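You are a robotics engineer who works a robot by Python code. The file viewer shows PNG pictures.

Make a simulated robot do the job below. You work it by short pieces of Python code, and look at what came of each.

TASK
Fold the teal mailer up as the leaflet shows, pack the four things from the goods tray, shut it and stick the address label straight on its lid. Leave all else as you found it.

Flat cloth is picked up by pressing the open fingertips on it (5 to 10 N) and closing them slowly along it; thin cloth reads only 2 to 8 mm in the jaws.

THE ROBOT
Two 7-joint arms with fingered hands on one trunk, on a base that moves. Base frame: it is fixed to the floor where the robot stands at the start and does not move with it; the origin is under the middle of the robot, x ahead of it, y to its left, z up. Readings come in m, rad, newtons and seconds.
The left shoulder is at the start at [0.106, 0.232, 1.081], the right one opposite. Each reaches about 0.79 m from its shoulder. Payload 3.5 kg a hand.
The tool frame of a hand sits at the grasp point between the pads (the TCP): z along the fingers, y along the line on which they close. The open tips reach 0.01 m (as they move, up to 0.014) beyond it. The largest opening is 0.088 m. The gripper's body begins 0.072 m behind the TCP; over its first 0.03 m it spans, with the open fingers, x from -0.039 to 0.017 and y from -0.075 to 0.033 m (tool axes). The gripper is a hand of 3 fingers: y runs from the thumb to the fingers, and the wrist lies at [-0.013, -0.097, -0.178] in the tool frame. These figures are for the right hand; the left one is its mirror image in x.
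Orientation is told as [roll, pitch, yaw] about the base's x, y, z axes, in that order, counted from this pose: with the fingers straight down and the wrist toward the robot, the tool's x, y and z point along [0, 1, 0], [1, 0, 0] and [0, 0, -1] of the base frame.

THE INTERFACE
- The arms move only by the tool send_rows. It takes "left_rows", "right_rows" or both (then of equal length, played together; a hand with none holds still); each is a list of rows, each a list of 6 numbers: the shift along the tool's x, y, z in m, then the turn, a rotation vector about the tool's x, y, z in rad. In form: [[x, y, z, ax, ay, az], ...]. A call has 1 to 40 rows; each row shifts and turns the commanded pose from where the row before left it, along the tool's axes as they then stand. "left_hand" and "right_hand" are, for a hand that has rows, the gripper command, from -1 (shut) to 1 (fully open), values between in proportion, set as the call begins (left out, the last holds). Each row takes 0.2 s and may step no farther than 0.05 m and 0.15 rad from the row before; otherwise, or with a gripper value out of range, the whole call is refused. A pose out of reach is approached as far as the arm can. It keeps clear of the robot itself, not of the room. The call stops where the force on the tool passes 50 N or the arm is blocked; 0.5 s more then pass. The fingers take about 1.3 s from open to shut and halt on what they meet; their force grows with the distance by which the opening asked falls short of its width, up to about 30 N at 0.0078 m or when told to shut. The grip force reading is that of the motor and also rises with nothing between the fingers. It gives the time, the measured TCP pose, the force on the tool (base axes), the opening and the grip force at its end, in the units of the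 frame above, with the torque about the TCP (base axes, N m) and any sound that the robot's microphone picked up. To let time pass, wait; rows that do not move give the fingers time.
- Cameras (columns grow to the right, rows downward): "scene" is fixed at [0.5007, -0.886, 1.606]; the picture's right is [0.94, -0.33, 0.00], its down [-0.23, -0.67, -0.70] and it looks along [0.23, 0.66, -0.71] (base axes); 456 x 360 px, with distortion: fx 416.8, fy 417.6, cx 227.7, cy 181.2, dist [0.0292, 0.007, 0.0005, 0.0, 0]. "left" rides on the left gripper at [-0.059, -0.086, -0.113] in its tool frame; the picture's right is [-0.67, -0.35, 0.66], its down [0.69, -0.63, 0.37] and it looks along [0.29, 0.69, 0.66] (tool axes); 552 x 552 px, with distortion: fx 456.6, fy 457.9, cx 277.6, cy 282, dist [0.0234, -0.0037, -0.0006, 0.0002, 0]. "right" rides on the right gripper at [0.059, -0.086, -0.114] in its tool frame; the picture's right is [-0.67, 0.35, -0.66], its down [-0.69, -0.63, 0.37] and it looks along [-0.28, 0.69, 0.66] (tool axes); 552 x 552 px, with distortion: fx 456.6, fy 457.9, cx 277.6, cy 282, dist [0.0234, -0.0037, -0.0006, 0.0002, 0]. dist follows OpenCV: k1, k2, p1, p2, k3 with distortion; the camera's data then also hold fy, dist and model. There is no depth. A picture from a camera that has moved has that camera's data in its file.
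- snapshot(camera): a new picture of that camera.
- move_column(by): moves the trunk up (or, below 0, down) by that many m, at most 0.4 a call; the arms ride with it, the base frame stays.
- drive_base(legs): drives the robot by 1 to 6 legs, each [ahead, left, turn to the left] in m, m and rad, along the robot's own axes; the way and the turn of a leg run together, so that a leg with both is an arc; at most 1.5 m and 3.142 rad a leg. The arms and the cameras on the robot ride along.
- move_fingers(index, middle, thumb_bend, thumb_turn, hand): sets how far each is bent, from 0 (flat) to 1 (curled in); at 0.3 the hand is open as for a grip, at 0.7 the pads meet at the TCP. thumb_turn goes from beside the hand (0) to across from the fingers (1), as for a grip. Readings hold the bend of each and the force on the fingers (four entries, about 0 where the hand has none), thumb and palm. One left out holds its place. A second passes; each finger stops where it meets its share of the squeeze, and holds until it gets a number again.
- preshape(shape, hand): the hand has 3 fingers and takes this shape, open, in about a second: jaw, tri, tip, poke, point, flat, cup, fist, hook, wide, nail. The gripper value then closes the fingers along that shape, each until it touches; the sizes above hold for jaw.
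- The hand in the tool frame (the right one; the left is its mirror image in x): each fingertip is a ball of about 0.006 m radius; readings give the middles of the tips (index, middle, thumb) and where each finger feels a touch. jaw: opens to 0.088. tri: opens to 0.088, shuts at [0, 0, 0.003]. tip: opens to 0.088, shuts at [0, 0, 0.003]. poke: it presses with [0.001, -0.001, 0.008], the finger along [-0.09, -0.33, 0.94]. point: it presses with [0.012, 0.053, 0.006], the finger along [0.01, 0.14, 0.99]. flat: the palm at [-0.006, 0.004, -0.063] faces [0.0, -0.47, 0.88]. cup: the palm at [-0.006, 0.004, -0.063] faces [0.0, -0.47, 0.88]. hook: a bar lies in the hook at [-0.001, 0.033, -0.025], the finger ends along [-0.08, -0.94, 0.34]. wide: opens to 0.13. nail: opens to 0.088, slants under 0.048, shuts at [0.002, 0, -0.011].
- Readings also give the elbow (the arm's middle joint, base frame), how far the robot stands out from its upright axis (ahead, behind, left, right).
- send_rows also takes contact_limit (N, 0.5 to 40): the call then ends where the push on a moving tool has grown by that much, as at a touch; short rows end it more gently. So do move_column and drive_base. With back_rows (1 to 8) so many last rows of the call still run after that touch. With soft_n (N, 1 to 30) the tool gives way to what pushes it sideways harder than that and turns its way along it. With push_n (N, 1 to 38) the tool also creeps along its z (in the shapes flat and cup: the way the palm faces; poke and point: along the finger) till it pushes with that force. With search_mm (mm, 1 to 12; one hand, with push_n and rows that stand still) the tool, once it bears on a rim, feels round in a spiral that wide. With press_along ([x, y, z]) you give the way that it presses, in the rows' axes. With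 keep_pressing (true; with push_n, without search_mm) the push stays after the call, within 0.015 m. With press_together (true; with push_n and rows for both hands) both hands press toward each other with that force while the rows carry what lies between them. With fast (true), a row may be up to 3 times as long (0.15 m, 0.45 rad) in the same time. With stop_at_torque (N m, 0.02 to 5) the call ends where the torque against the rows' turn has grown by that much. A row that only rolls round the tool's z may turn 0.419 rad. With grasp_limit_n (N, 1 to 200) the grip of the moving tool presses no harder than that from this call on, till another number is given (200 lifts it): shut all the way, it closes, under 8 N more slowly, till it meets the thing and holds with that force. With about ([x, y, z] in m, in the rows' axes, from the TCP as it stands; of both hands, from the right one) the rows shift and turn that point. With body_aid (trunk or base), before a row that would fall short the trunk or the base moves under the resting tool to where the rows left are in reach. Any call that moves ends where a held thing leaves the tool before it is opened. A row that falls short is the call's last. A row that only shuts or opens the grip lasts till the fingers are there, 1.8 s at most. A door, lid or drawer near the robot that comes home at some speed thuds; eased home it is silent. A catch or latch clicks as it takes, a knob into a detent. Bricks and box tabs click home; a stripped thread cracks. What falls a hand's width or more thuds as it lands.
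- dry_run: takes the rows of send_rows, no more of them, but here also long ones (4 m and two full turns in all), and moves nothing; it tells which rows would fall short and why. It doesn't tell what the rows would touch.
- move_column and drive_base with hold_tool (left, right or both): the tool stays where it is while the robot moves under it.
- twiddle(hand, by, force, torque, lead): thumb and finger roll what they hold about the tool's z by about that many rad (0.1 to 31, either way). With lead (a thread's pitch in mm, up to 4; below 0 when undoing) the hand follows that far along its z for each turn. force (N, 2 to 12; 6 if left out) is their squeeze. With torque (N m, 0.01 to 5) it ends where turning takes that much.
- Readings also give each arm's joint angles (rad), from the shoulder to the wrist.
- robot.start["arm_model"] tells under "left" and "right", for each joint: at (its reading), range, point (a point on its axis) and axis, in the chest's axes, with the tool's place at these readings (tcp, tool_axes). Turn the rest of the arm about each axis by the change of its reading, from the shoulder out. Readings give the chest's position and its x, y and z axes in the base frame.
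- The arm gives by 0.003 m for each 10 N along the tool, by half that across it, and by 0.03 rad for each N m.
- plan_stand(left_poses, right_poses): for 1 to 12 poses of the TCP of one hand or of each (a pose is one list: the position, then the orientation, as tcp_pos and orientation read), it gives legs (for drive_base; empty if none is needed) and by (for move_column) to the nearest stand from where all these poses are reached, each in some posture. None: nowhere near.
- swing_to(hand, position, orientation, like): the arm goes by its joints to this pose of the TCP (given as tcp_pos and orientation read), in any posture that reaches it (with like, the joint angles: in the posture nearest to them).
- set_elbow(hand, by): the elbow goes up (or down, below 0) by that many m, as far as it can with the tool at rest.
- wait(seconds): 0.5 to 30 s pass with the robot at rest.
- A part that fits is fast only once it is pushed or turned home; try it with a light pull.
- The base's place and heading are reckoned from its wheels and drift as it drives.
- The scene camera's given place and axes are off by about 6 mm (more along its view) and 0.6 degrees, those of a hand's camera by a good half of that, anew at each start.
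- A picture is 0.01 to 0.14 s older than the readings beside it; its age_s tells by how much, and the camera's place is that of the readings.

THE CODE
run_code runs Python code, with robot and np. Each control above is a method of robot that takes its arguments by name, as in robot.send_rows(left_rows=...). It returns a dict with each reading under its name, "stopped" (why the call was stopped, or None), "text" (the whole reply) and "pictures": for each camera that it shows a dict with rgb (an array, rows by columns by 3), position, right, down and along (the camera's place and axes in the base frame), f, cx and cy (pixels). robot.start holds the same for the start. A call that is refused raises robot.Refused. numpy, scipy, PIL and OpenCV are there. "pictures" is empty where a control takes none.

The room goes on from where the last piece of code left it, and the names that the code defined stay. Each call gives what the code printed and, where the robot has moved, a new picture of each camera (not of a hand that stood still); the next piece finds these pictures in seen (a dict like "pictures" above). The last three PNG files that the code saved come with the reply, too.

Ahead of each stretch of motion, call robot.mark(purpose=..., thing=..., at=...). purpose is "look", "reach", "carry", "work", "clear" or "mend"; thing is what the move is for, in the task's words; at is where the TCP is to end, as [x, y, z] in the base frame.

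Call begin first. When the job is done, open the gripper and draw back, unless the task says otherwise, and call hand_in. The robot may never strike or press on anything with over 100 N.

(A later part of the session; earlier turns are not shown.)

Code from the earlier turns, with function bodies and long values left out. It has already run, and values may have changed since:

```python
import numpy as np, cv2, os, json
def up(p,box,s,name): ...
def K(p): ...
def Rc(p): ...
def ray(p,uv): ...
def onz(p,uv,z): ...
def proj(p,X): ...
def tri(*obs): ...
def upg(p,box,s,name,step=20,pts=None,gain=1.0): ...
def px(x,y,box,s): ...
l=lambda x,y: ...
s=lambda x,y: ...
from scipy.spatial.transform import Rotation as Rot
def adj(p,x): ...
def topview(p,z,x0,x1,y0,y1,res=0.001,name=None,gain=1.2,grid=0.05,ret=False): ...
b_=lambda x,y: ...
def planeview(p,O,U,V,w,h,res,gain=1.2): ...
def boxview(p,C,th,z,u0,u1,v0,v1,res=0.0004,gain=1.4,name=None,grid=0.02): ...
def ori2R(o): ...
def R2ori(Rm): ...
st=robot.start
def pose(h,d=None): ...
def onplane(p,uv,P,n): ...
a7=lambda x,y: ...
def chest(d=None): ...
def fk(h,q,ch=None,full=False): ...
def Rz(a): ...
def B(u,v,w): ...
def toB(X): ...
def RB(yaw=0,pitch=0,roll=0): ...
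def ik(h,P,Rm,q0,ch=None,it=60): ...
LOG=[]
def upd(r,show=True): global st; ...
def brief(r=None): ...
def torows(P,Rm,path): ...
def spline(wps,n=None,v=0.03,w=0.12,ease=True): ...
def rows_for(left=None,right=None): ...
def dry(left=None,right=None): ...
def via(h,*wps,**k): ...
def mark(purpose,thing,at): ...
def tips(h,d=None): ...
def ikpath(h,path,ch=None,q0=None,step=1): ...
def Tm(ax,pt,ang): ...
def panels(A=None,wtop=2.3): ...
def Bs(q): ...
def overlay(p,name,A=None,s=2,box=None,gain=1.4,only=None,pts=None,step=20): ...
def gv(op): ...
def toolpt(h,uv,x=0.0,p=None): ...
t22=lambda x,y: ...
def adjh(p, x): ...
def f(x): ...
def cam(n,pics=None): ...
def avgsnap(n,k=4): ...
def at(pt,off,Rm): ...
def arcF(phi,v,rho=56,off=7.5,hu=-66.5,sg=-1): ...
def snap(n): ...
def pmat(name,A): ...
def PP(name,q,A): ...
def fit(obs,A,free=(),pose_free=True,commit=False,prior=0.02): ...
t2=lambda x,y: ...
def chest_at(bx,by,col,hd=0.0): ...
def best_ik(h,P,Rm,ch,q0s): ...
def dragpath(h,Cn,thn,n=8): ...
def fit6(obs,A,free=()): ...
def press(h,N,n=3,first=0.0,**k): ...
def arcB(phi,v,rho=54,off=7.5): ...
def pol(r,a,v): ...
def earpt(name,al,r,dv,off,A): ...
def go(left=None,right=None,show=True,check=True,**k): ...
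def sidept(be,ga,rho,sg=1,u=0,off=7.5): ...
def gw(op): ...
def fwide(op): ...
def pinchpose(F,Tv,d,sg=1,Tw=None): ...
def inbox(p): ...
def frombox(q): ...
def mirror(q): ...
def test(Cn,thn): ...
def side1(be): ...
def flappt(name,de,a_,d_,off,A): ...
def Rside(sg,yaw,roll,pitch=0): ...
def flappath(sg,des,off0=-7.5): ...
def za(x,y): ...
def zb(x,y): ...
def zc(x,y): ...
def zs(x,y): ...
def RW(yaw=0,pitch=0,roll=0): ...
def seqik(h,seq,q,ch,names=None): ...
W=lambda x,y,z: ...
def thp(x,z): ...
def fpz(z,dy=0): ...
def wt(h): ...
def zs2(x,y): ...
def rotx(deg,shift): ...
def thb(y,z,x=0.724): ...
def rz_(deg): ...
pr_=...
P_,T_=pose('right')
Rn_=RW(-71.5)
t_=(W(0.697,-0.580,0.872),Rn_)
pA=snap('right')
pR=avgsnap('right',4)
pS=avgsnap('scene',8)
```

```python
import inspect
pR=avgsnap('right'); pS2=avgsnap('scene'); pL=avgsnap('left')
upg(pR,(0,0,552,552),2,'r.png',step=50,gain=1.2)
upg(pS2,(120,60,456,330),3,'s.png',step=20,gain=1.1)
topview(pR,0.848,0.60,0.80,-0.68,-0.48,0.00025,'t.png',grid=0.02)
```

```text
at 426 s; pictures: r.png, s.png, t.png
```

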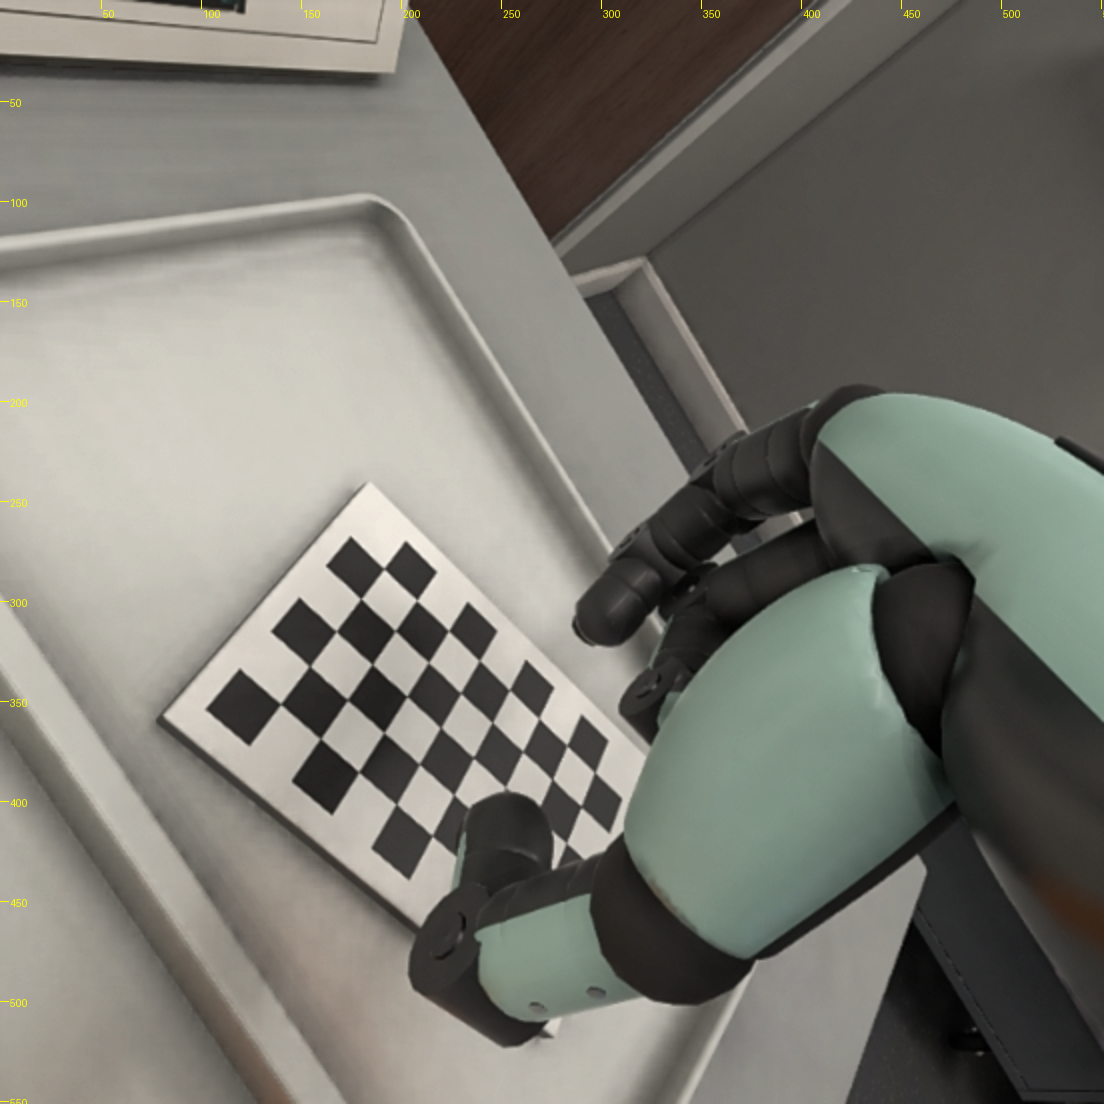

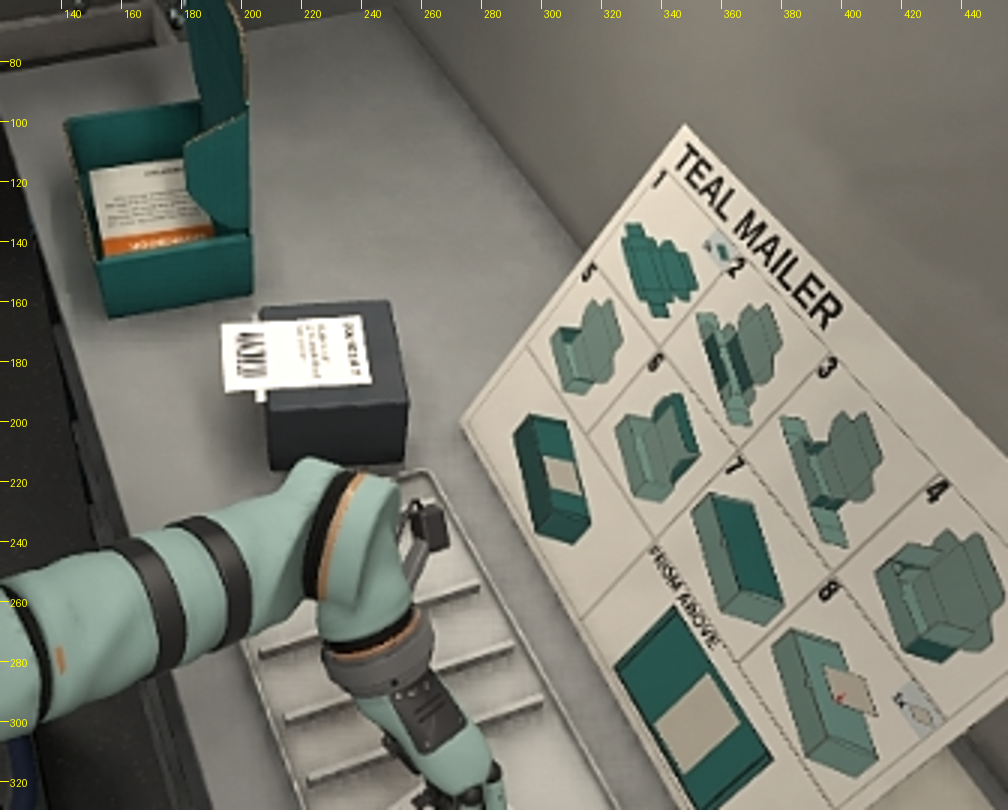

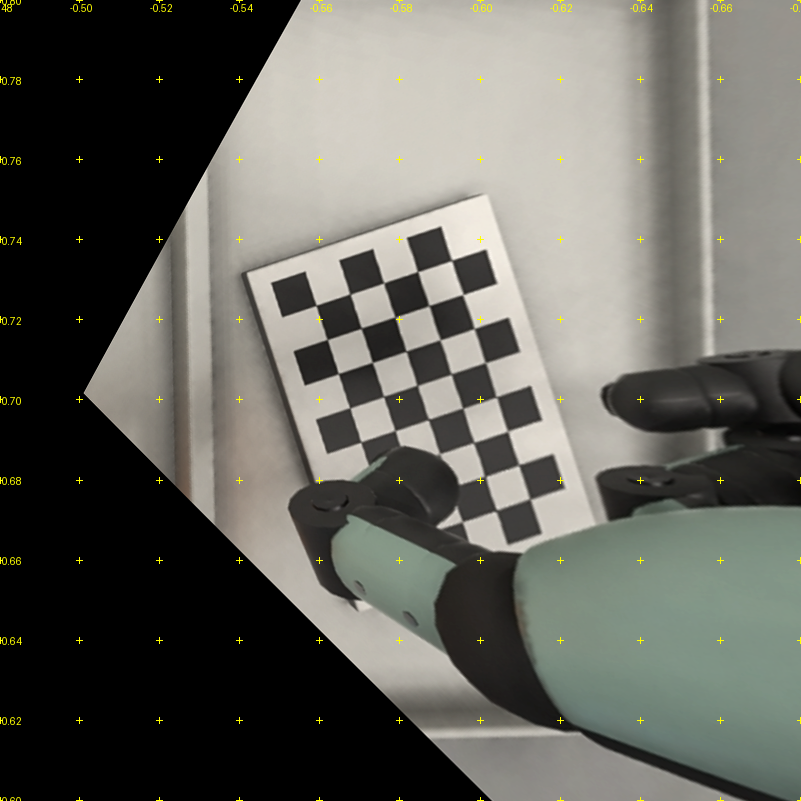

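```python
cc=np.array([0.6988,-0.5854]); cyaw=17.9
Rn=RW(cyaw-90,0,0)
Pn=np.r_[cc,0.862]-Rn@np.array([0.001,-0.0003,0])
mark('reach','checkerboard card',[cc[0],cc[1],0.848])
r=go(right=via('right',(Pn,Rn),n=4),right_hand=gv(0.073))
print(st['right_opening'],st['right_fingertips'],st['right_bend'],wt('right'))
pR=avgsnap('right')
upg(pR,(150,220,400,552),3.5,'r.png',step=20,gain=1.8)
```

```text
t 426.8 stopped: None
  left B [ 13.5 216.2 116.5] ori [-44.7   0.6 -30.5] F [ 0.34 -0.47  0.9 ] op 0.0878 ff [0.0, 0.0, 0.1, 0.1, 0.0, 0.1] elb [0.4029, 0.4493, 1.037]
  right B [  79.8 -643.4   21.1] ori [  0.4  -0.1 -72. ] F [ 0.07 -0.8  -0.3 ] op 0.0716 ff [0.1, 0.0, 0.0, 0.0, 0.0, 0.1] elb [0.3812, -0.5438, 1.1304]
  >> right joints allow a turn about the tool's z of: [0.873, -0.873]
0.0716 [[-0.0009, 0.0416, 0.0023], [-0.008, -0.0043, -0.0374], [0.0003, -0.0431, 0.0028]] [0.37, 0.93, 0.37, 1.0] [[ 0.7113 -0.6268  0.859 ]
 [ 0.6901 -0.5854  0.8986]
 [ 0.6863 -0.5459  0.8585]]
at 427 s; pictures: scene, right, r.png
```

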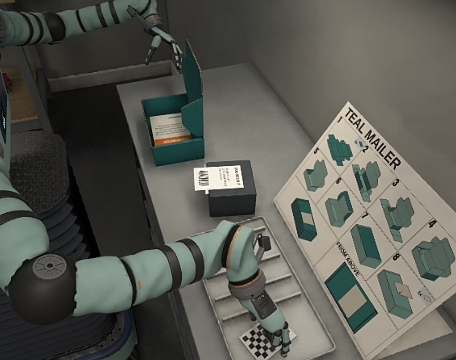

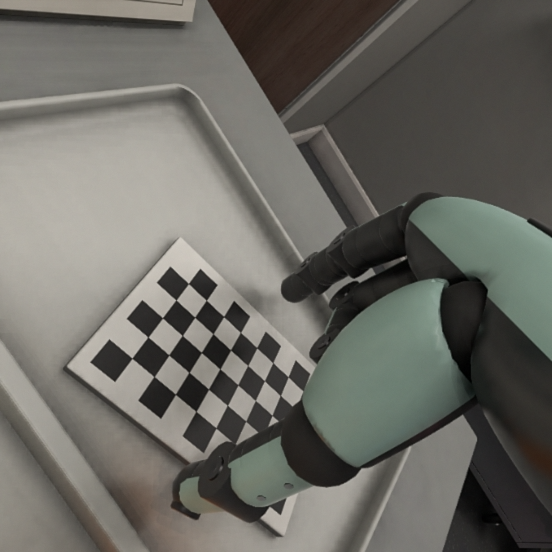

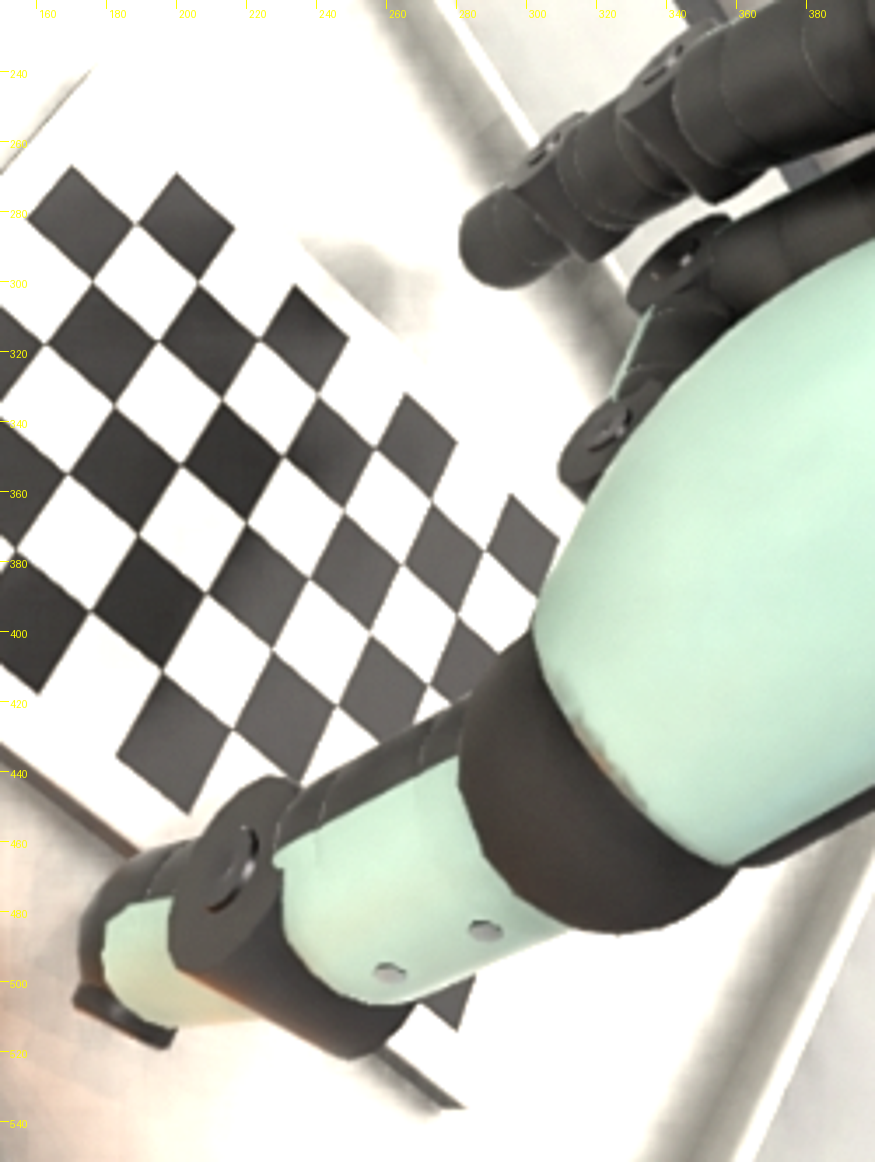

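```python
ey=np.array([np.sin(np.radians(cyaw)),-np.cos(np.radians(cyaw)),0])   # card's width direction, toward the right
Rh=RW(cyaw-90,10,0)
print(Rh[:,1],ey,Rh[:,2])
thumb_w=np.r_[cc,0.8635]-ey*0.0405
Ph=thumb_w-Rh@np.array([0.001,-0.029,-0.0112])
print(Ph)
r=go(right=via('right',(Ph,Rh),n=4),right_hand=gv(0.044),show=False)
print(st['right_opening'],st['right_fingertips'],st['right_bend'])
r=upd(robot.move_fingers(hand='right',index=0.27))
print(st['right_opening'],st['right_fingertips'],st['right_bend'],wt('right'))
pR=avgsnap('right')
upg(pR,(150,220,400,552),3.5,'r.png',step=20,gain=1.8)
```

```text
[ 0.3027 -0.9371  0.1736] [ 0.3074 -0.9516  0.    ] [ 0.0534 -0.1652 -0.9848]
[ 0.6948 -0.5762  0.8575]
0.0435 [[-0.0003, 0.0275, -0.0112], [-0.008, -0.0027, -0.0398], [0.0001, -0.0274, -0.0118]] [0.58, 0.93, 0.38, 1.0]
t 429.3 stopped: None
  left B [ 13.5 216.3 116.4] ori [-44.7   0.6 -30.5] F [ 0.39  0.13 -1.  ] op 0.0878 ff [0.1, 0.1, 0.0, 0.0, 0.0, 0.1] elb [0.4029, 0.4493, 1.037]
  right B [  72.5 -634.    18.9] ori [ -0.1 -10.  -72. ] F [ 1.11 -0.11  0.4 ] op 0.0461 ff [0.0, 0.0, 0.0, 0.0, 0.0, 0.0] elb [0.3844, -0.5412, 1.1202]
0.0461 [[0.0045, 0.0305, 0.0024], [-0.0088, -0.0033, -0.0392], [-0.0002, -0.0289, -0.0111]] [0.48, 0.93, 0.38, 1.0] [[ 0.7066 -0.6046  0.862 ]
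 [ 0.6815 -0.5701  0.8971]
 [ 0.6833 -0.5481  0.865 ]]
at 429 s; pictures: scene, right, r.png
```

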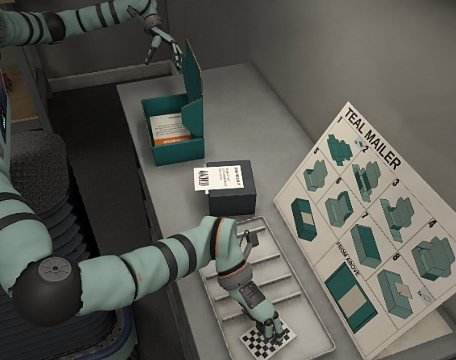

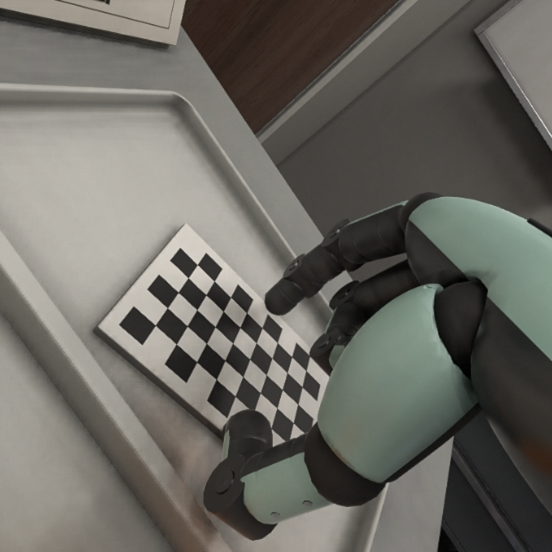

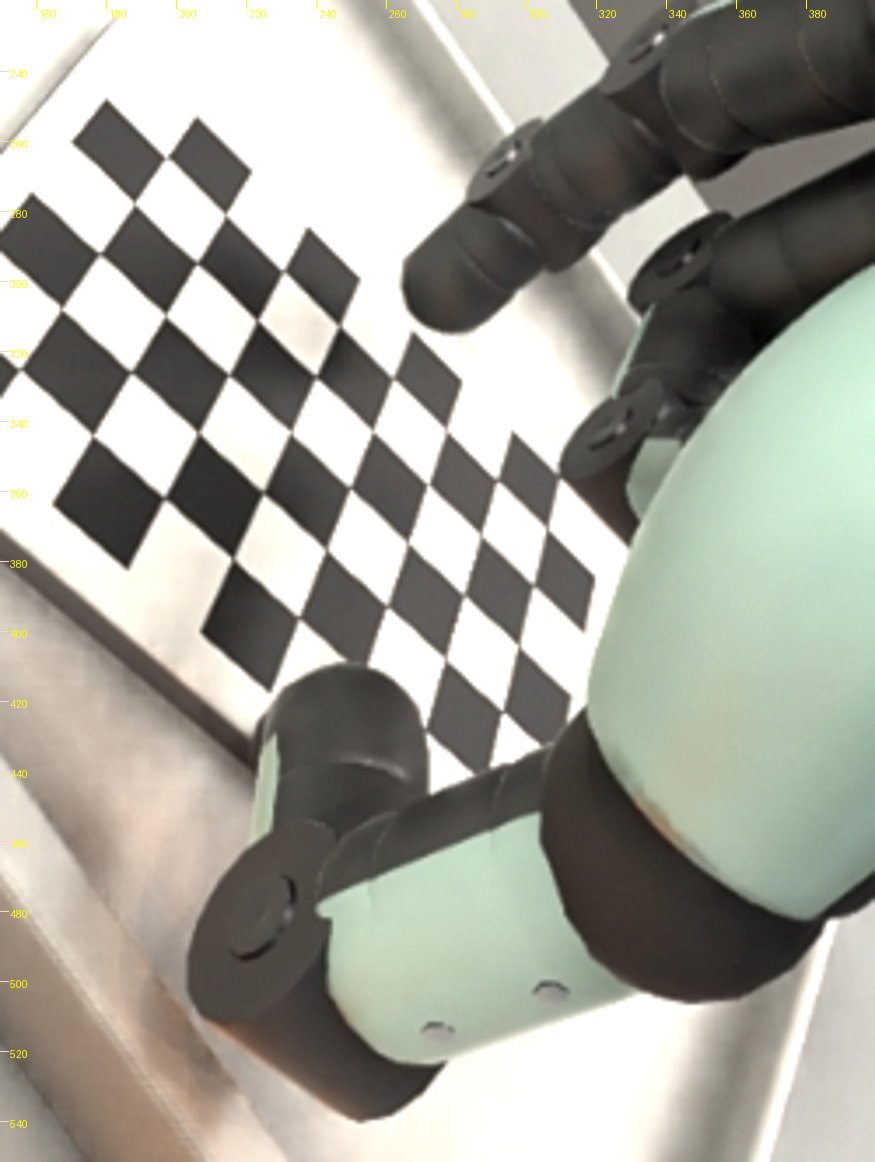

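```python
s=robot.snapshot(camera='right')
print({k:v for k,v in s.items() if k not in ('text','pictures')}); print(s['text'][:1500])
P,Rm=pose('right')
def ontoolx(p,uv,x):
    d=Rm.T@np.ravel(ray(p,uv)); o=Rm.T@(np.array(p['position'])-P)
    return o+d*(x-o[0])/d[0]
for x in (0.006,0.008,0.010):
    k=ontoolx(pR,(225,479),x); print(x,k,P+Rm@k)
print(proj(pR,wt('right')))
```

```text
{'stopped': None, 'taken': ''}
taken
0.006 [ 0.006  -0.0472 -0.0219] [ 0.6831 -0.5273  0.8725]
0.008 [ 0.008  -0.0487 -0.0255] [ 0.6844 -0.5247  0.8757]
0.01 [ 0.01   -0.0502 -0.029 ] [ 0.6856 -0.522   0.8789]
[[278.6051 296.6493]
 [366.8157 356.9166]
 [246.6956 432.8396]]
at 429 s; pictures: none, as the robot has not moved
```

```python
pR2=avgsnap('right',2)
upg(pR2,(150,220,400,552),3,'r.png',step=20,gain=1.3)
print(LOG[-1] if isinstance(LOG[-1],str) else str(LOG[-1])[:1500])
print(r['text'])
```

```text
{'stopped': None, 'text': 't: 429.3\nleft_tcp_pos: [0.7061, 0.2752, 0.9566]\nleft_orientation: [-0.781, 0.01, -0.533]\nleft_force: [0.4, 0.1, -1.0]\nleft_mean force: [-0.05, 0.07, 0.11]\nleft_ft_torque: [-0.02, 0.01, 0.0]\nleft_opening: 0.0878\nleft_grip_force: 0.0\nleft_shape: wide\nleft_bend: [0.31, 0.31, 0.3, 0.97]\nleft_finger forces: [0.1, 0.1, 0.0, 0.0, 0.0, 0.1]\nleft_fingertips: [[-0.0051, 0.0487, 0.0014], [0.0095, 0.0489, 0.0028], [0.0003, -0.0507, 0.0013]]\nleft_joint angles: [0.625, 1.021, -0.209, 1.377, 2.417, -1.627, 0.344]\nleft_elbow: [0.4029, 0.4493, 1.037]\nright_tcp_pos: [0.6929, -0.577, 0.8591]\nright_orientation: [-0.002, -0.175, -1.257]\nright_force: [1.1, -0.2, 0.4]\nright_mean force: [-0.13, 0.12, -0.08]\nright_ft_torque: [0.01, 0.0, 0.02]\nright_opening: 0.0461\nright_grip_force: 0.2\nright_shape: fingers\nright_bend: [0.48, 0.93, 0.38, 1.0]\nright_finger forces: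 [0.0, 0.0, 0.0, 0.0, 0.0, 0.0]\nright_fingertips: [[0.0045, 0.0305, 0.0024], [-0.0088, -0.0033, -0.0392], [-0.0002, -0.0289, -0.0111]]\nright_joint angles: [0.735, 1.388, -0.93, 1.63, 1.119, -1.688, 2.402]\nright_elbow: [0.3844, -0.5412, 1.1202]\ntrunk travel left (down, up): [-0.238, 0.216]\nrobot x, y, heading: [0.1977, -0.0272, 0.004]\nstands out: [0.577, 0.236, 0.547, 0.593]\nchest position: [0.2141, -0.0268, 1.1614]\nchest axes: [[0.9919, 0.0035, -0.1273], [-0.0035, 1.0, 0.0002], [0.1273, 0.0003, 0.9919]]', 't': 429.3, 'left_tcp_pos': [0.7061, 0.2752, 0.9566], 'left_orientation': [-0.781,
t: 429.3
left_tcp_pos: [0.7061, 0.2752, 0.9566]
left_orientation: [-0.781, 0.01, -0.533]
left_force: [0.4, 0.1, -1.0]
left_mean force: [-0.05, 0.07, 0.11]
left_ft_torque: [-0.02, 0.01, 0.0]
left_opening: 0.0878
left_grip_force: 0.0
left_shape: wide
left_bend: [0.31, 0.31, 0.3, 0.97]
left_finger forces: [0.1, 0.1, 0.0, 0.0, 0.0, 0.1]
left_fingertips: [[-0.0051, 0.0487, 0.0014], [0.0095, 0.0489, 0.0028], [0.0003, -0.0507, 0.0013]]
left_joint angles: [0.625, 1.021, -0.209, 1.377, 2.417, -1.627, 0.344]
left_elbow: [0.4029, 0.4493, 1.037]
right_tcp_pos: [0.6929, -0.577, 0.8591]
right_orientation: [-0.002, -0.175, -1.257]
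right_force: [1.1, -0.2, 0.4]
right_mean force: [-0.13, 0.12, -0.08]
right_ft_torque: [0.01, 0.0, 0.02]
right_opening: 0.0461
right_grip_force: 0.2
right_shape: fingers
right_bend: [0.48, 0.93, 0.38, 1.0]
right_finger forces: [0.0, 0.0, 0.0, 0.0, 0.0, 0.0]
right_fingertips: [[0.0045, 0.0305, 0.0024], [-0.0088, -0.0033, -0.0392], [-0.0002, -0.0289, -0.0111]]
right_joint angles: [0.735, 1.388, -0.93, 1.63, 1.119, -1.688, 2.402]
right_elbow: [0.3844, -0.5412, 1.1202]
trunk travel left (down, up): [-0.238, 0.216]
robot x, y, heading: [0.1977, -0.0272, 0.004]
stands out: [0.577, 0.236, 0.547, 0.593]
chest position: [0.2141, -0.0268, 1.1614]
chest axes: [[0.9919, 0.0035, -0.1273], [-0.0035, 1.0, 0.0002], [0.1273, 0.0003, 0.9919]]
at 429 s; pictures: r.png
```

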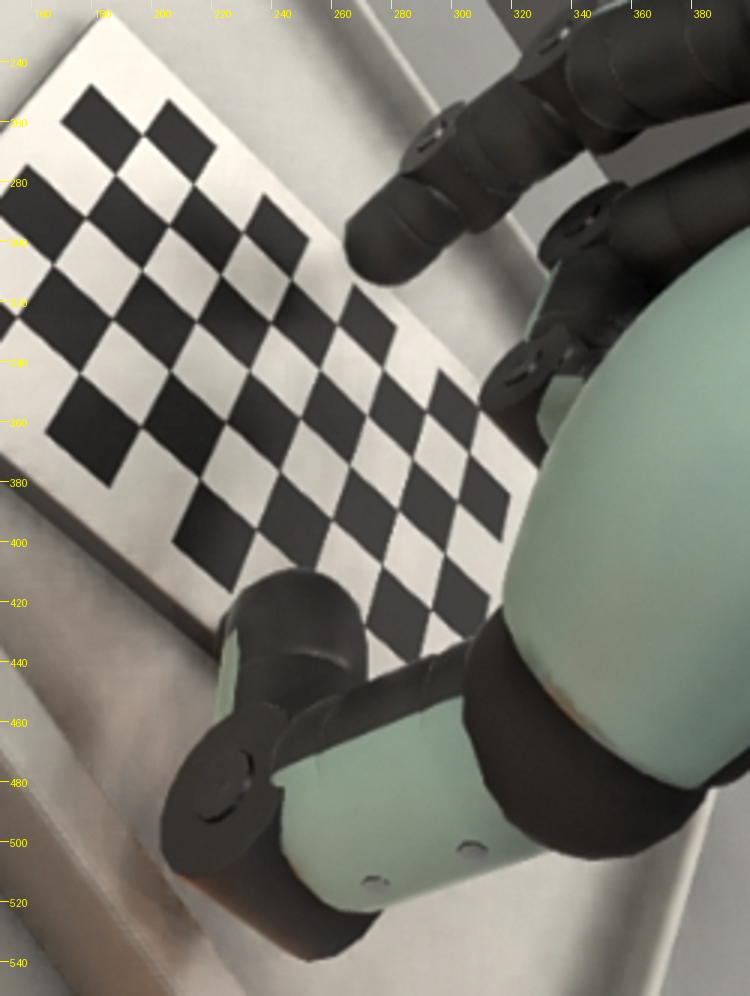

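```python
r=upd(robot.move_fingers(hand='right',index=0.27))
print(st['right_opening'],st['right_fingertips'],st['right_bend'],wt('right'))
```

```text
t 430.2 stopped: None
  left B [ 13.5 216.3 116.4] ori [-44.7   0.6 -30.5] F [-0.06 -0.51 -0.4 ] op 0.0878 ff [0.0, 0.1, 0.0, 0.0, 0.0, 0.0] elb [0.4029, 0.4493, 1.037]
  right B [  72.5 -634.    18.9] ori [ -0.1 -10.  -72. ] F [ 0.74 -0.44  0.6 ] op 0.0673 ff [0.1, 0.1, 0.0, 0.1, 0.0, 0.0] elb [0.3844, -0.5412, 1.1202]
0.0673 [[0.0065, 0.0523, 0.0005], [-0.0088, -0.0033, -0.0392], [-0.0002, -0.0289, -0.0111]] [0.28, 0.93, 0.38, 1.0] [[ 0.715  -0.6241  0.8677]
 [ 0.6815 -0.5701  0.8971]
 [ 0.6833 -0.5481  0.865 ]]
at 430 s; pictures: scene, right
```

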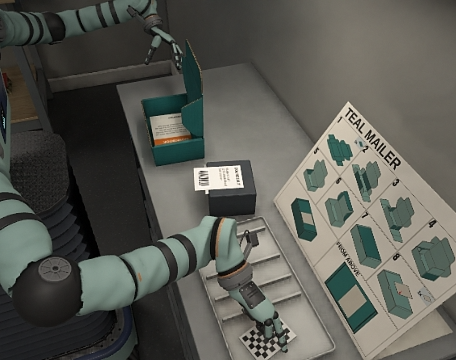

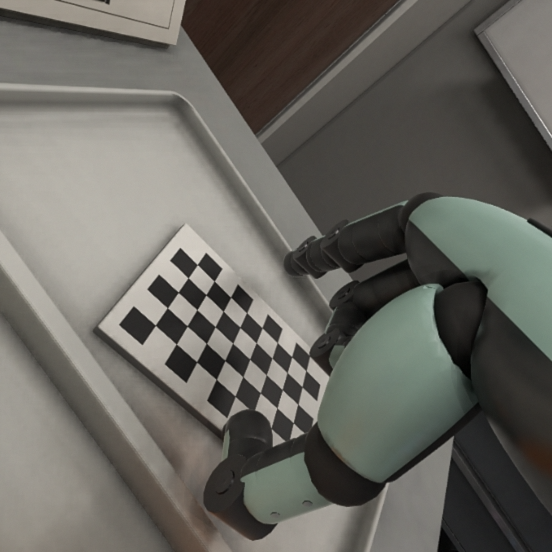

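```python
ex=np.array([np.cos(np.radians(cyaw)),np.sin(np.radians(cyaw)),0])
TH=np.array(st['right_fingertips'][2])
Rh=RW(cyaw-90,8.5,0)
tw=np.r_[cc,0.8535]-ey*0.040-ex*0.018
Ph=tw-Rh@TH
mark('reach','checkerboard card',Ph)
r=go(right=via('right',(Ph+[0,0,0.007],Rh),(Ph,Rh),n=6),contact_limit=4)
print(tw,wt('right'))
pR=avgsnap('right')
upg(pR,(150,220,400,552),3,'r.png',step=20,gain=1.3)
topview(pR,0.848,0.60,0.80,-0.68,-0.48,0.00025,'t.png',grid=0.02)
```

```text
t 432.1 stopped: None
  left B [ 13.6 216.1 116.5] ori [-44.7   0.6 -30.5] F [ 0.93 -0.32 -1.  ] op 0.0878 ff [0.0, 0.0, 0.0, 0.1, 0.0, 0.0] elb [0.4029, 0.4493, 1.037]
  right B [  59.8 -638.9    4.4] ori [  0.1  -8.4 -72.4] F [-0.01 -1.   -0.1 ] op 0.066 ff [0.1, 0.0, 0.1, 0.0, 1.0, 0.0] elb [0.3727, -0.5455, 1.1218]
  >> right joints allow a turn about the tool's z of: [0.524, -1.047]
[ 0.6694 -0.5529  0.8535] [[ 0.7016 -0.6282  0.8517]
 [ 0.6686 -0.5749  0.8829]
 [ 0.6711 -0.553   0.8509]]
at 432 s; pictures: scene, right, r.png, t.png
```

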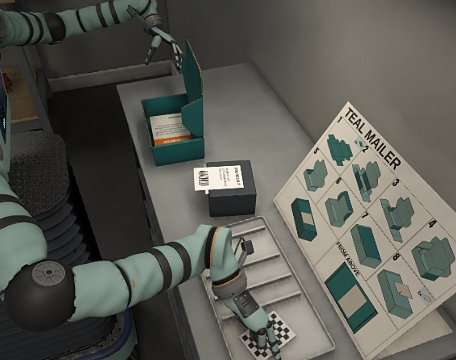

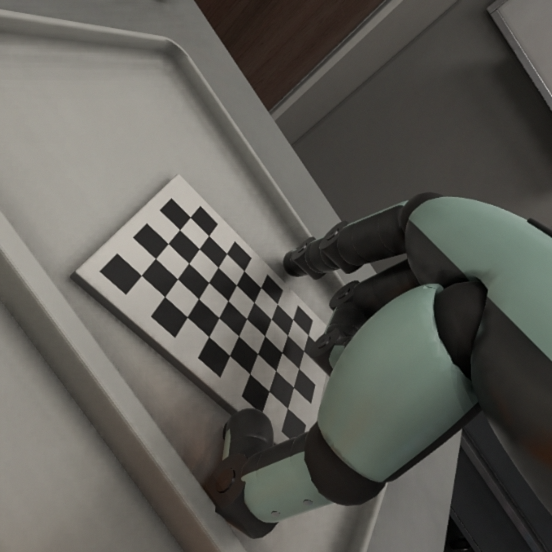

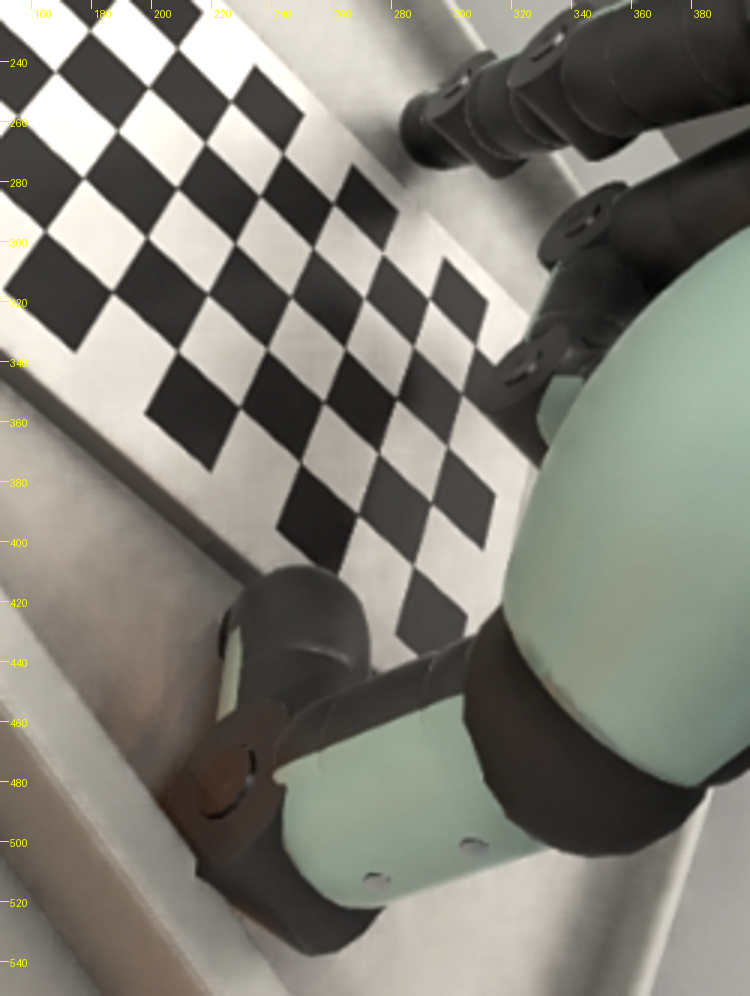

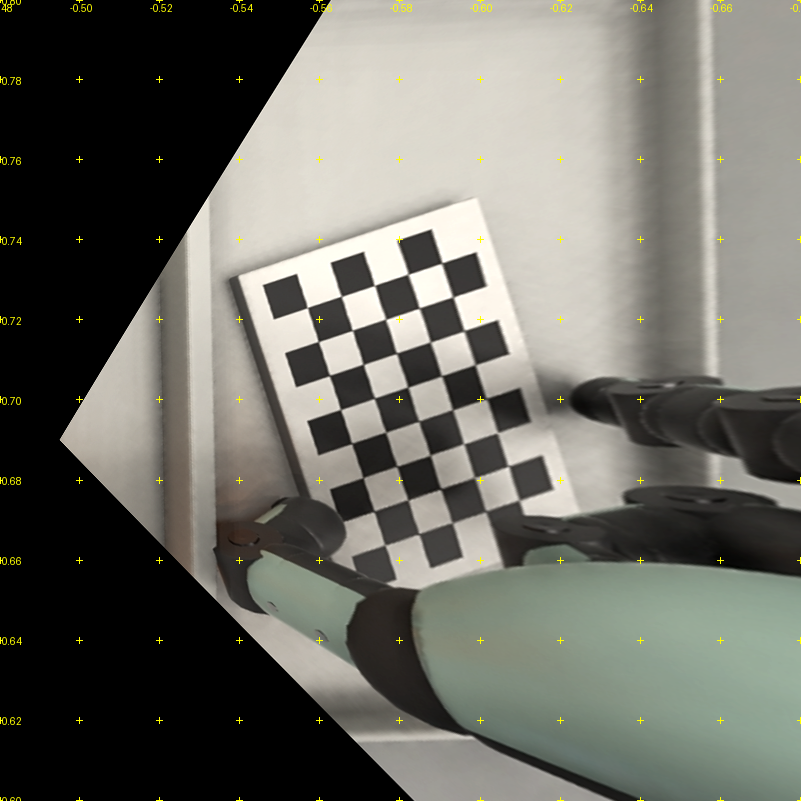

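```python
print(st.get('right_touch'))
mark('work','checkerboard card',Ph+ey*0.004-[0,0,0.003])
P,Rm=pose('right'); d=Rm.T@np.array([0,0,-1.]); sdir=Rm.T@ey
rows=[[0]*6]+[[float(x) for x in sdir*0.001]+[0,0,0]]*4+[[0]*6]*2
r=upd(robot.send_rows(right_rows=rows,push_n=4,press_along=[float(x) for x in d],keep_pressing=True))
print(wt('right'),st.get('right_touch'),st['right_mean force'],st['right_fingertips'])
pR=avgsnap('right')
upg(pR,(150,220,400,552),3,'r.png',step=20,gain=1.6)
```

```text
[None, None, [0.0003, -0.0533, -0.0183]]
t 433.7 stopped: None
  left B [ 12.  216.8 115.9] ori [-44.7   0.6 -30.5] F [-0.63  0.35 -0.1 ] op 0.0878 ff [0.1, 0.0, 0.1, 0.1, 0.0, 0.1] elb [0.4029, 0.4493, 1.037]
  right B [  59.9 -639.9    3.1] ori [  0.2  -8.4 -72.4] F [-1.02  1.32  3.7 ] op 0.0668 ff [0.0, 0.0, 0.1, 0.1, 3.8, 0.0] elb [0.3745, -0.544, 1.1211]
  >> right joints allow a turn about the tool's z of: [0.698, -1.047]
[[ 0.7016 -0.6292  0.8504]
 [ 0.6686 -0.576   0.8816]
 [ 0.6705 -0.5521  0.8509]] [None, None, [-0.0015, -0.0252, -0.0055]] [-1.0, 1.39, 3.16] [[0.0065, 0.0523, 0.0005], [-0.0088, -0.0033, -0.0392], [0.0002, -0.0297, -0.012]]
at 434 s; pictures: scene, r.png
```

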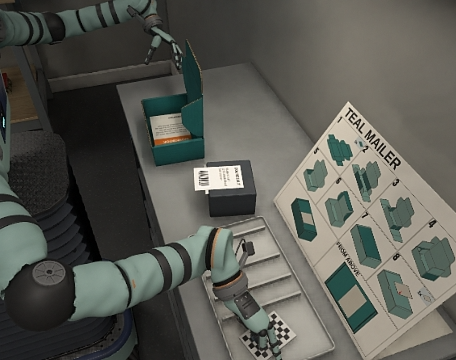

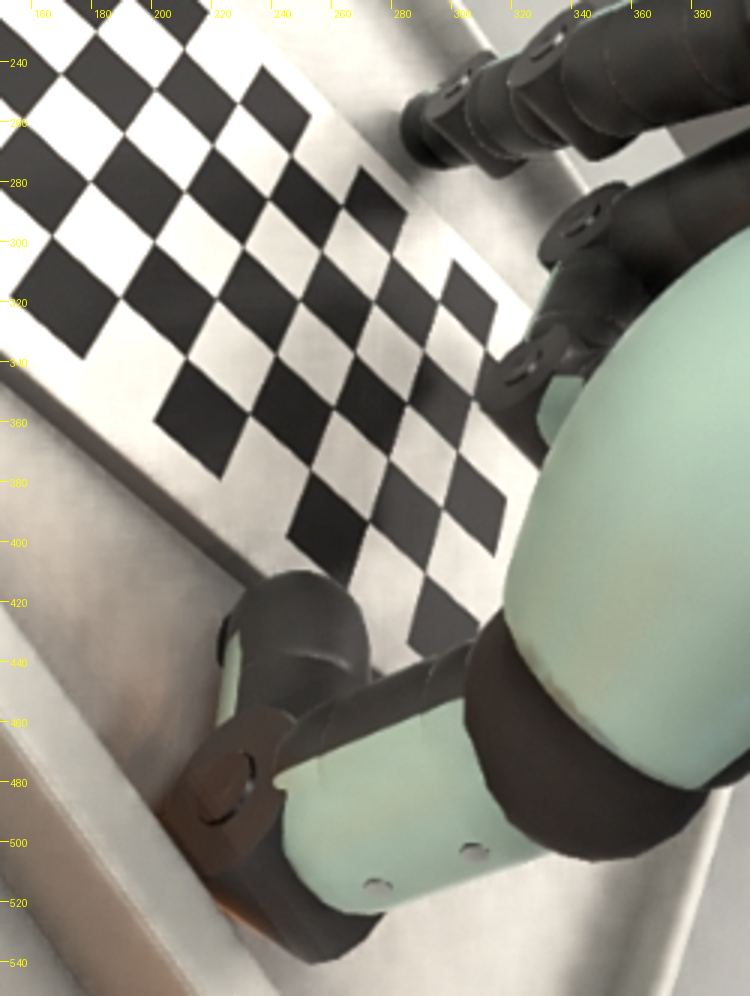

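```python
P,Rm=pose('right'); d=Rm.T@np.array([0,0,-1.])
print(Rot.from_matrix(Rm.T@RW(cyaw-90,9.2,0)).as_rotvec())
rv=Rot.from_matrix(RW(0,8.4,0).T@RW(0,9.2,0)).as_rotvec()
r=upd(robot.send_rows(right_rows=[[0,0,0]+[float(x) for x in rv],[0]*6],about=[0,-0.025,-0.005],push_n=4.5,press_along=[float(x) for x in d],keep_pressing=True,grasp_limit_n=5),False)
r=upd(robot.move_fingers(hand='right',index=0.375))
print(wt('right'),st.get('right_touch'),st['right_mean force'],st['right_fingertips'],st['right_bend'])
pR=avgsnap('right')
upg(pR,(150,220,400,552),3,'r.png',step=20,gain=1.6)
```

```text
[-0.0146 -0.0031 -0.0056]
t 435.2 stopped: None
  left B [ 12.  216.7 116. ] ori [-44.7   0.6 -30.5] F [-0.18 -0.22  0.1 ] op 0.0878 ff [0.0, 0.0, 0.1, 0.0, 0.0, 0.1] elb [0.4029, 0.4493, 1.037]
  right B [  59.7 -639.9    3.3] ori [  0.   -9.1 -72.4] F [-0.58  0.95  3.8 ] op 0.0654 ff [0.0, 0.1, 0.0, 0.1, 4.0, 0.1] elb [0.3745, -0.544, 1.1211]
[[ 0.7005 -0.6288  0.8494]
 [ 0.6684 -0.5755  0.8817]
 [ 0.6704 -0.552   0.8507]] [None, None, [-0.0015, -0.0281, -0.0046]] [-0.1, 0.66, 3.63] [[0.0057, 0.0514, 0.0022], [-0.0088, -0.0033, -0.0392], [0.0002, -0.0297, -0.012]] [0.29, 0.93, 0.38, 1.0]
at 435 s; pictures: scene, r.png
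```

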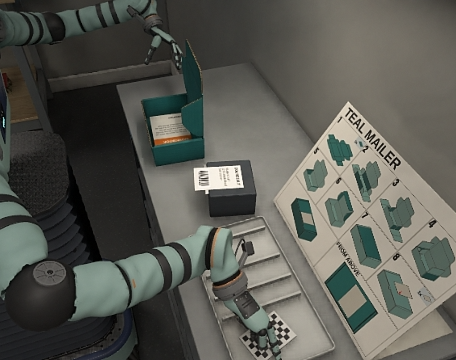

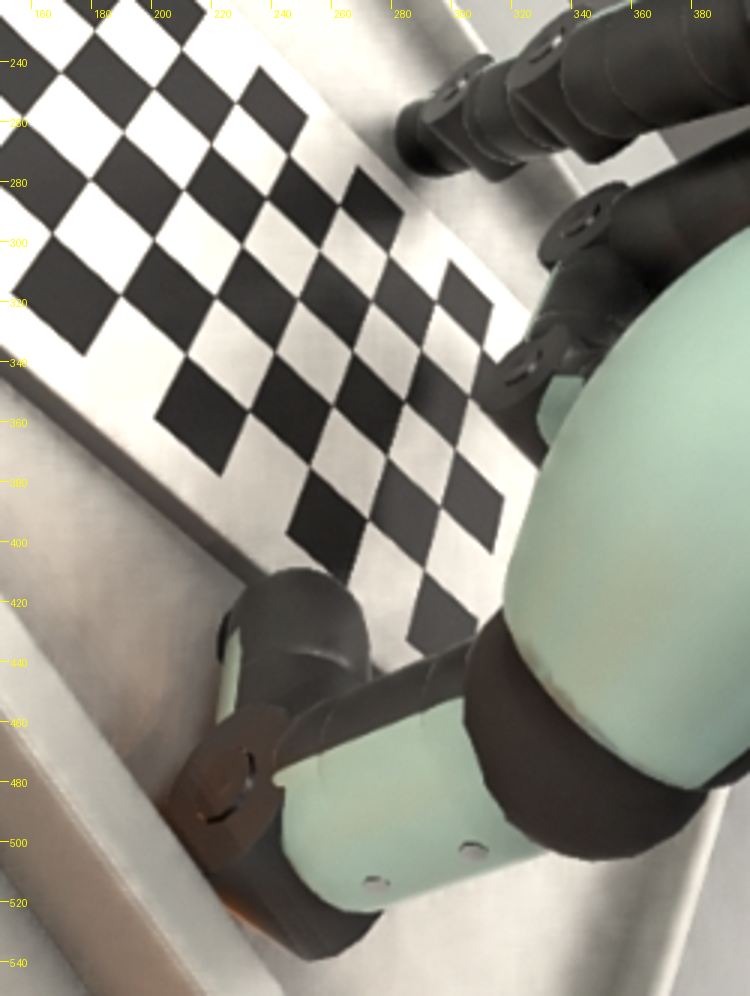

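```python
r=upd(robot.wait(seconds=1.0))
print(wt('right'),st.get('right_touch'),st['right_mean force'],st['right_fingertips'],st['right_bend'])
```

```text
t 436.2 stopped: None
  left B [ 12.  216.7 116. ] ori [-44.7   0.6 -30.5] F [-0.57  0.75  0.5 ] op 0.0878 ff [0.0, 0.0, 0.0, 0.0, 0.0, 0.0] elb [0.4029, 0.4493, 1.037]
  right B [  59.7 -639.9    3.3] ori [  0.   -9.1 -72.4] F [-0.07  0.8   3.6 ] op 0.0642 ff [0.5, 0.0, 0.0, 0.0, 3.5, 0.0] elb [0.3745, -0.544, 1.1211]
[[ 0.7001 -0.6266  0.8491]
 [ 0.6684 -0.5755  0.8817]
 [ 0.6704 -0.552   0.8507]] [[0.006, 0.0484, 0.008], None, [-0.002, -0.0284, -0.0051]] [-0.16, 0.58, 3.86] [[0.006, 0.0492, 0.0022], [-0.0088, -0.0033, -0.0392], [0.0002, -0.0297, -0.012]] [0.3, 0.93, 0.38, 1.0]
at 436 s; pictures: scene
```

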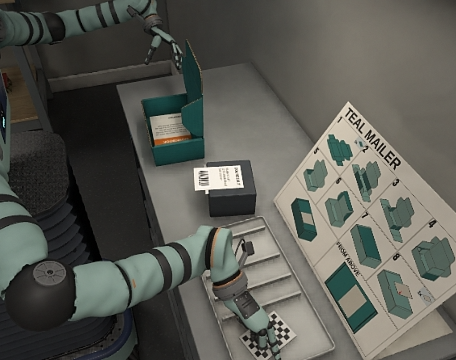

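```python
r=upd(robot.wait(seconds=2.0))
print(wt('right'),st.get('right_touch'),st['right_mean force'],st['right_fingertips'],st['right_bend'],st['right_grip_force'])
pR=avgsnap('right')
upg(pR,(150,220,400,552),3,'r.png',step=20,gain=1.6)
```

```text
t 438.2 stopped: None
  left B [ 12.  216.7 116. ] ori [-44.7   0.6 -30.5] F [-0.16 -0.52 -0.8 ] op 0.0878 ff [0.0, 0.0, 0.0, 0.0, 0.1, 0.0] elb [0.4029, 0.4493, 1.037]
  right B [  59.8 -640.     3.4] ori [  0.   -9.  -72.3] F [0.33 0.83 3.8 ] op 0.0636 ff [0.6, 0.1, 0.0, 0.0, 3.2, 0.0] elb [0.3745, -0.544, 1.1211]
[[ 0.6997 -0.6278  0.8496]
 [ 0.6685 -0.5756  0.8818]
 [ 0.6704 -0.5521  0.8508]] [[0.005, 0.0479, 0.0076], None, [-0.0022, -0.0284, -0.0044]] [0.03, 0.55, 4.01] [[0.0051, 0.0501, 0.0019], [-0.0088, -0.0033, -0.0392], [0.0002, -0.0297, -0.012]] [0.3, 0.93, 0.38, 1.0] 2.1
at 438 s; pictures: scene, r.png
```

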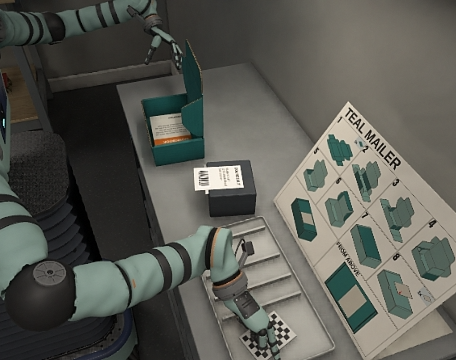

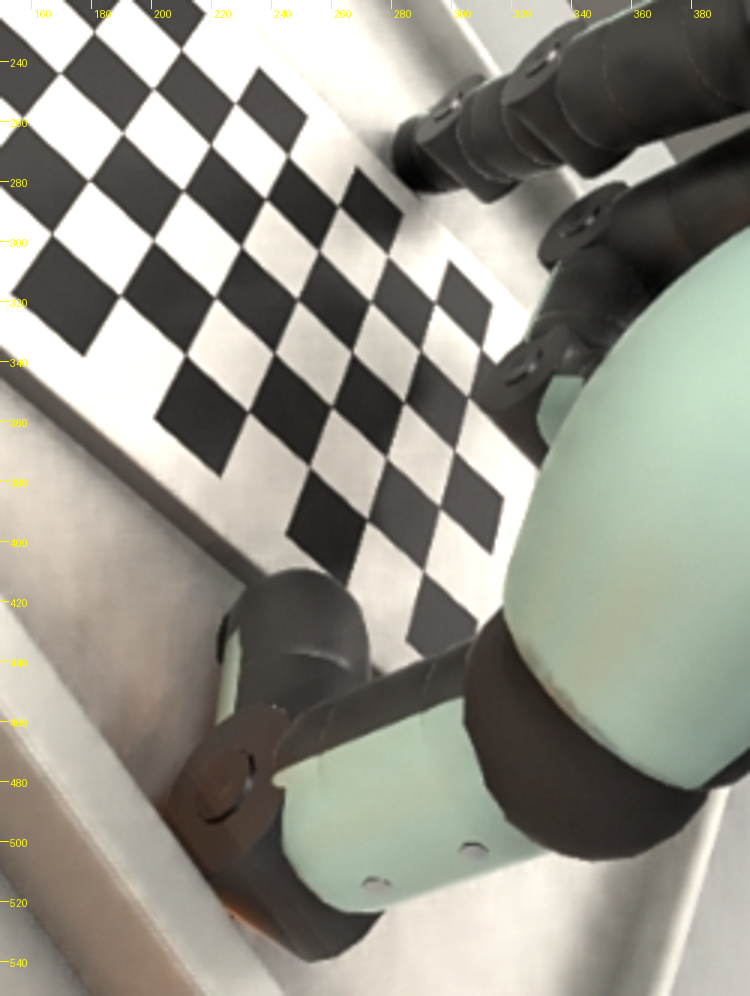

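```python
P,Rm=pose('right'); d=Rm.T@np.array([0,0,-1.])
r=upd(robot.send_rows(right_rows=[[0]*6],push_n=4.5,press_along=[float(x) for x in d],keep_pressing=True,grasp_limit_n=12),False)
r=upd(robot.move_fingers(hand='right',index=0.385))
print(wt('right'),st.get('right_touch'),st['right_mean force'],st['right_fingertips'],st['right_bend'],st['right_grip_force'])
pR=avgsnap('right')
upg(pR,(150,220,400,552),3,'r.png',step=20,gain=1.6)
```

```text
t 439.6 stopped: None
  left B [ 12.  216.7 116. ] ori [-44.7   0.6 -30.5] F [-0.04  0.5  -0.2 ] op 0.0878 ff [0.0, 0.0, 0.0, 0.1, 0.0, 0.0] elb [0.4029, 0.4493, 1.037]
  right B [  59.7 -640.     3.3] ori [ -0.1  -9.1 -72.3] F [0.08 0.21 4.8 ] op 0.0656 ff [0.0, 0.0, 0.1, 0.0, 4.0, 0.1] elb [0.3745, -0.544, 1.1211]
[[ 0.6996 -0.6285  0.85  ]
 [ 0.6684 -0.5756  0.8817]
 [ 0.6703 -0.5521  0.8507]] [None, None, [-0.0021, -0.028, -0.0052]] [0.04, 0.62, 3.77] [[0.0049, 0.0509, 0.0015], [-0.0088, -0.0033, -0.0392], [0.0002, -0.0297, -0.012]] [0.29, 0.93, 0.38, 1.0] 2.1
at 440 s; pictures: scene, r.png
```

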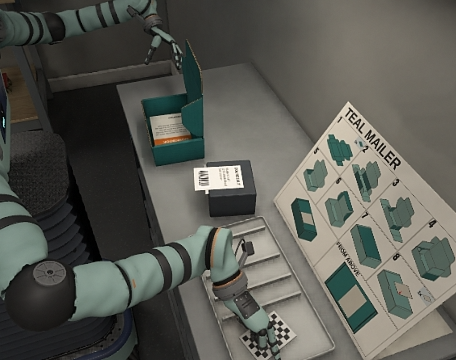

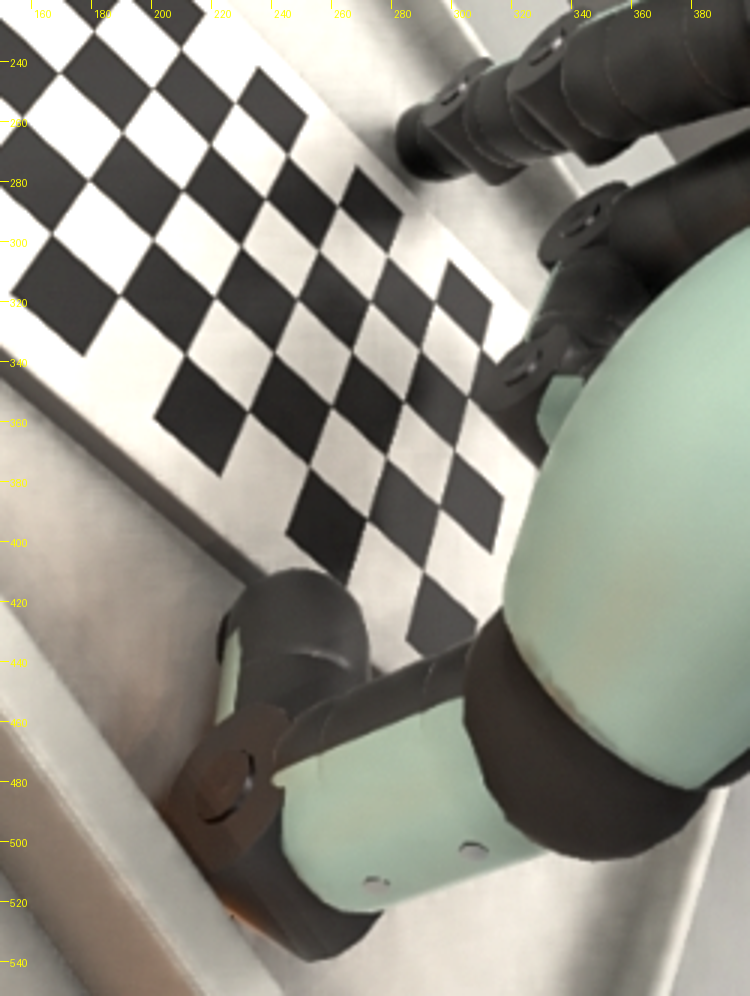

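```python
r=upd(robot.move_fingers(hand='right',index=0.5))
print(wt('right'),st.get('right_touch'),st['right_mean force'],st['right_fingertips'],st['right_bend'],st['right_grip_force'])
pR=avgsnap('right')
upg(pR,(150,220,400,552),3,'r.png',step=20,gain=1.6)
```

```text
t 440.4 stopped: None
  left B [ 11.9 216.6 116.1] ori [-44.7   0.6 -30.5] F [ 0.28  0.22 -0.2 ] op 0.0878 ff [0.1, 0.0, 0.0, 0.1, 0.0, 0.0] elb [0.4029, 0.4493, 1.037]
  right B [  59.8 -643.     4.7] ori [  0.1  -9.3 -72.4] F [ 0.64 -1.65  5.  ] op 0.0599 ff [4.7, 0.1, 0.0, 0.1, 1.5, 0.0] elb [0.3745, -0.544, 1.1211]
[[ 0.6986 -0.6255  0.8487]
 [ 0.668  -0.5785  0.883 ]
 [ 0.6701 -0.5551  0.852 ]] [[0.006, 0.0429, 0.0064], None, [-0.0008, -0.0267, -0.0056]] [0.1, -0.13, 4.04] [[0.006, 0.0445, 0.0034], [-0.0088, -0.0033, -0.0392], [0.0002, -0.0297, -0.012]] [0.35, 0.93, 0.38, 1.0] 2.8
at 440 s; pictures: scene, right, r.png
```

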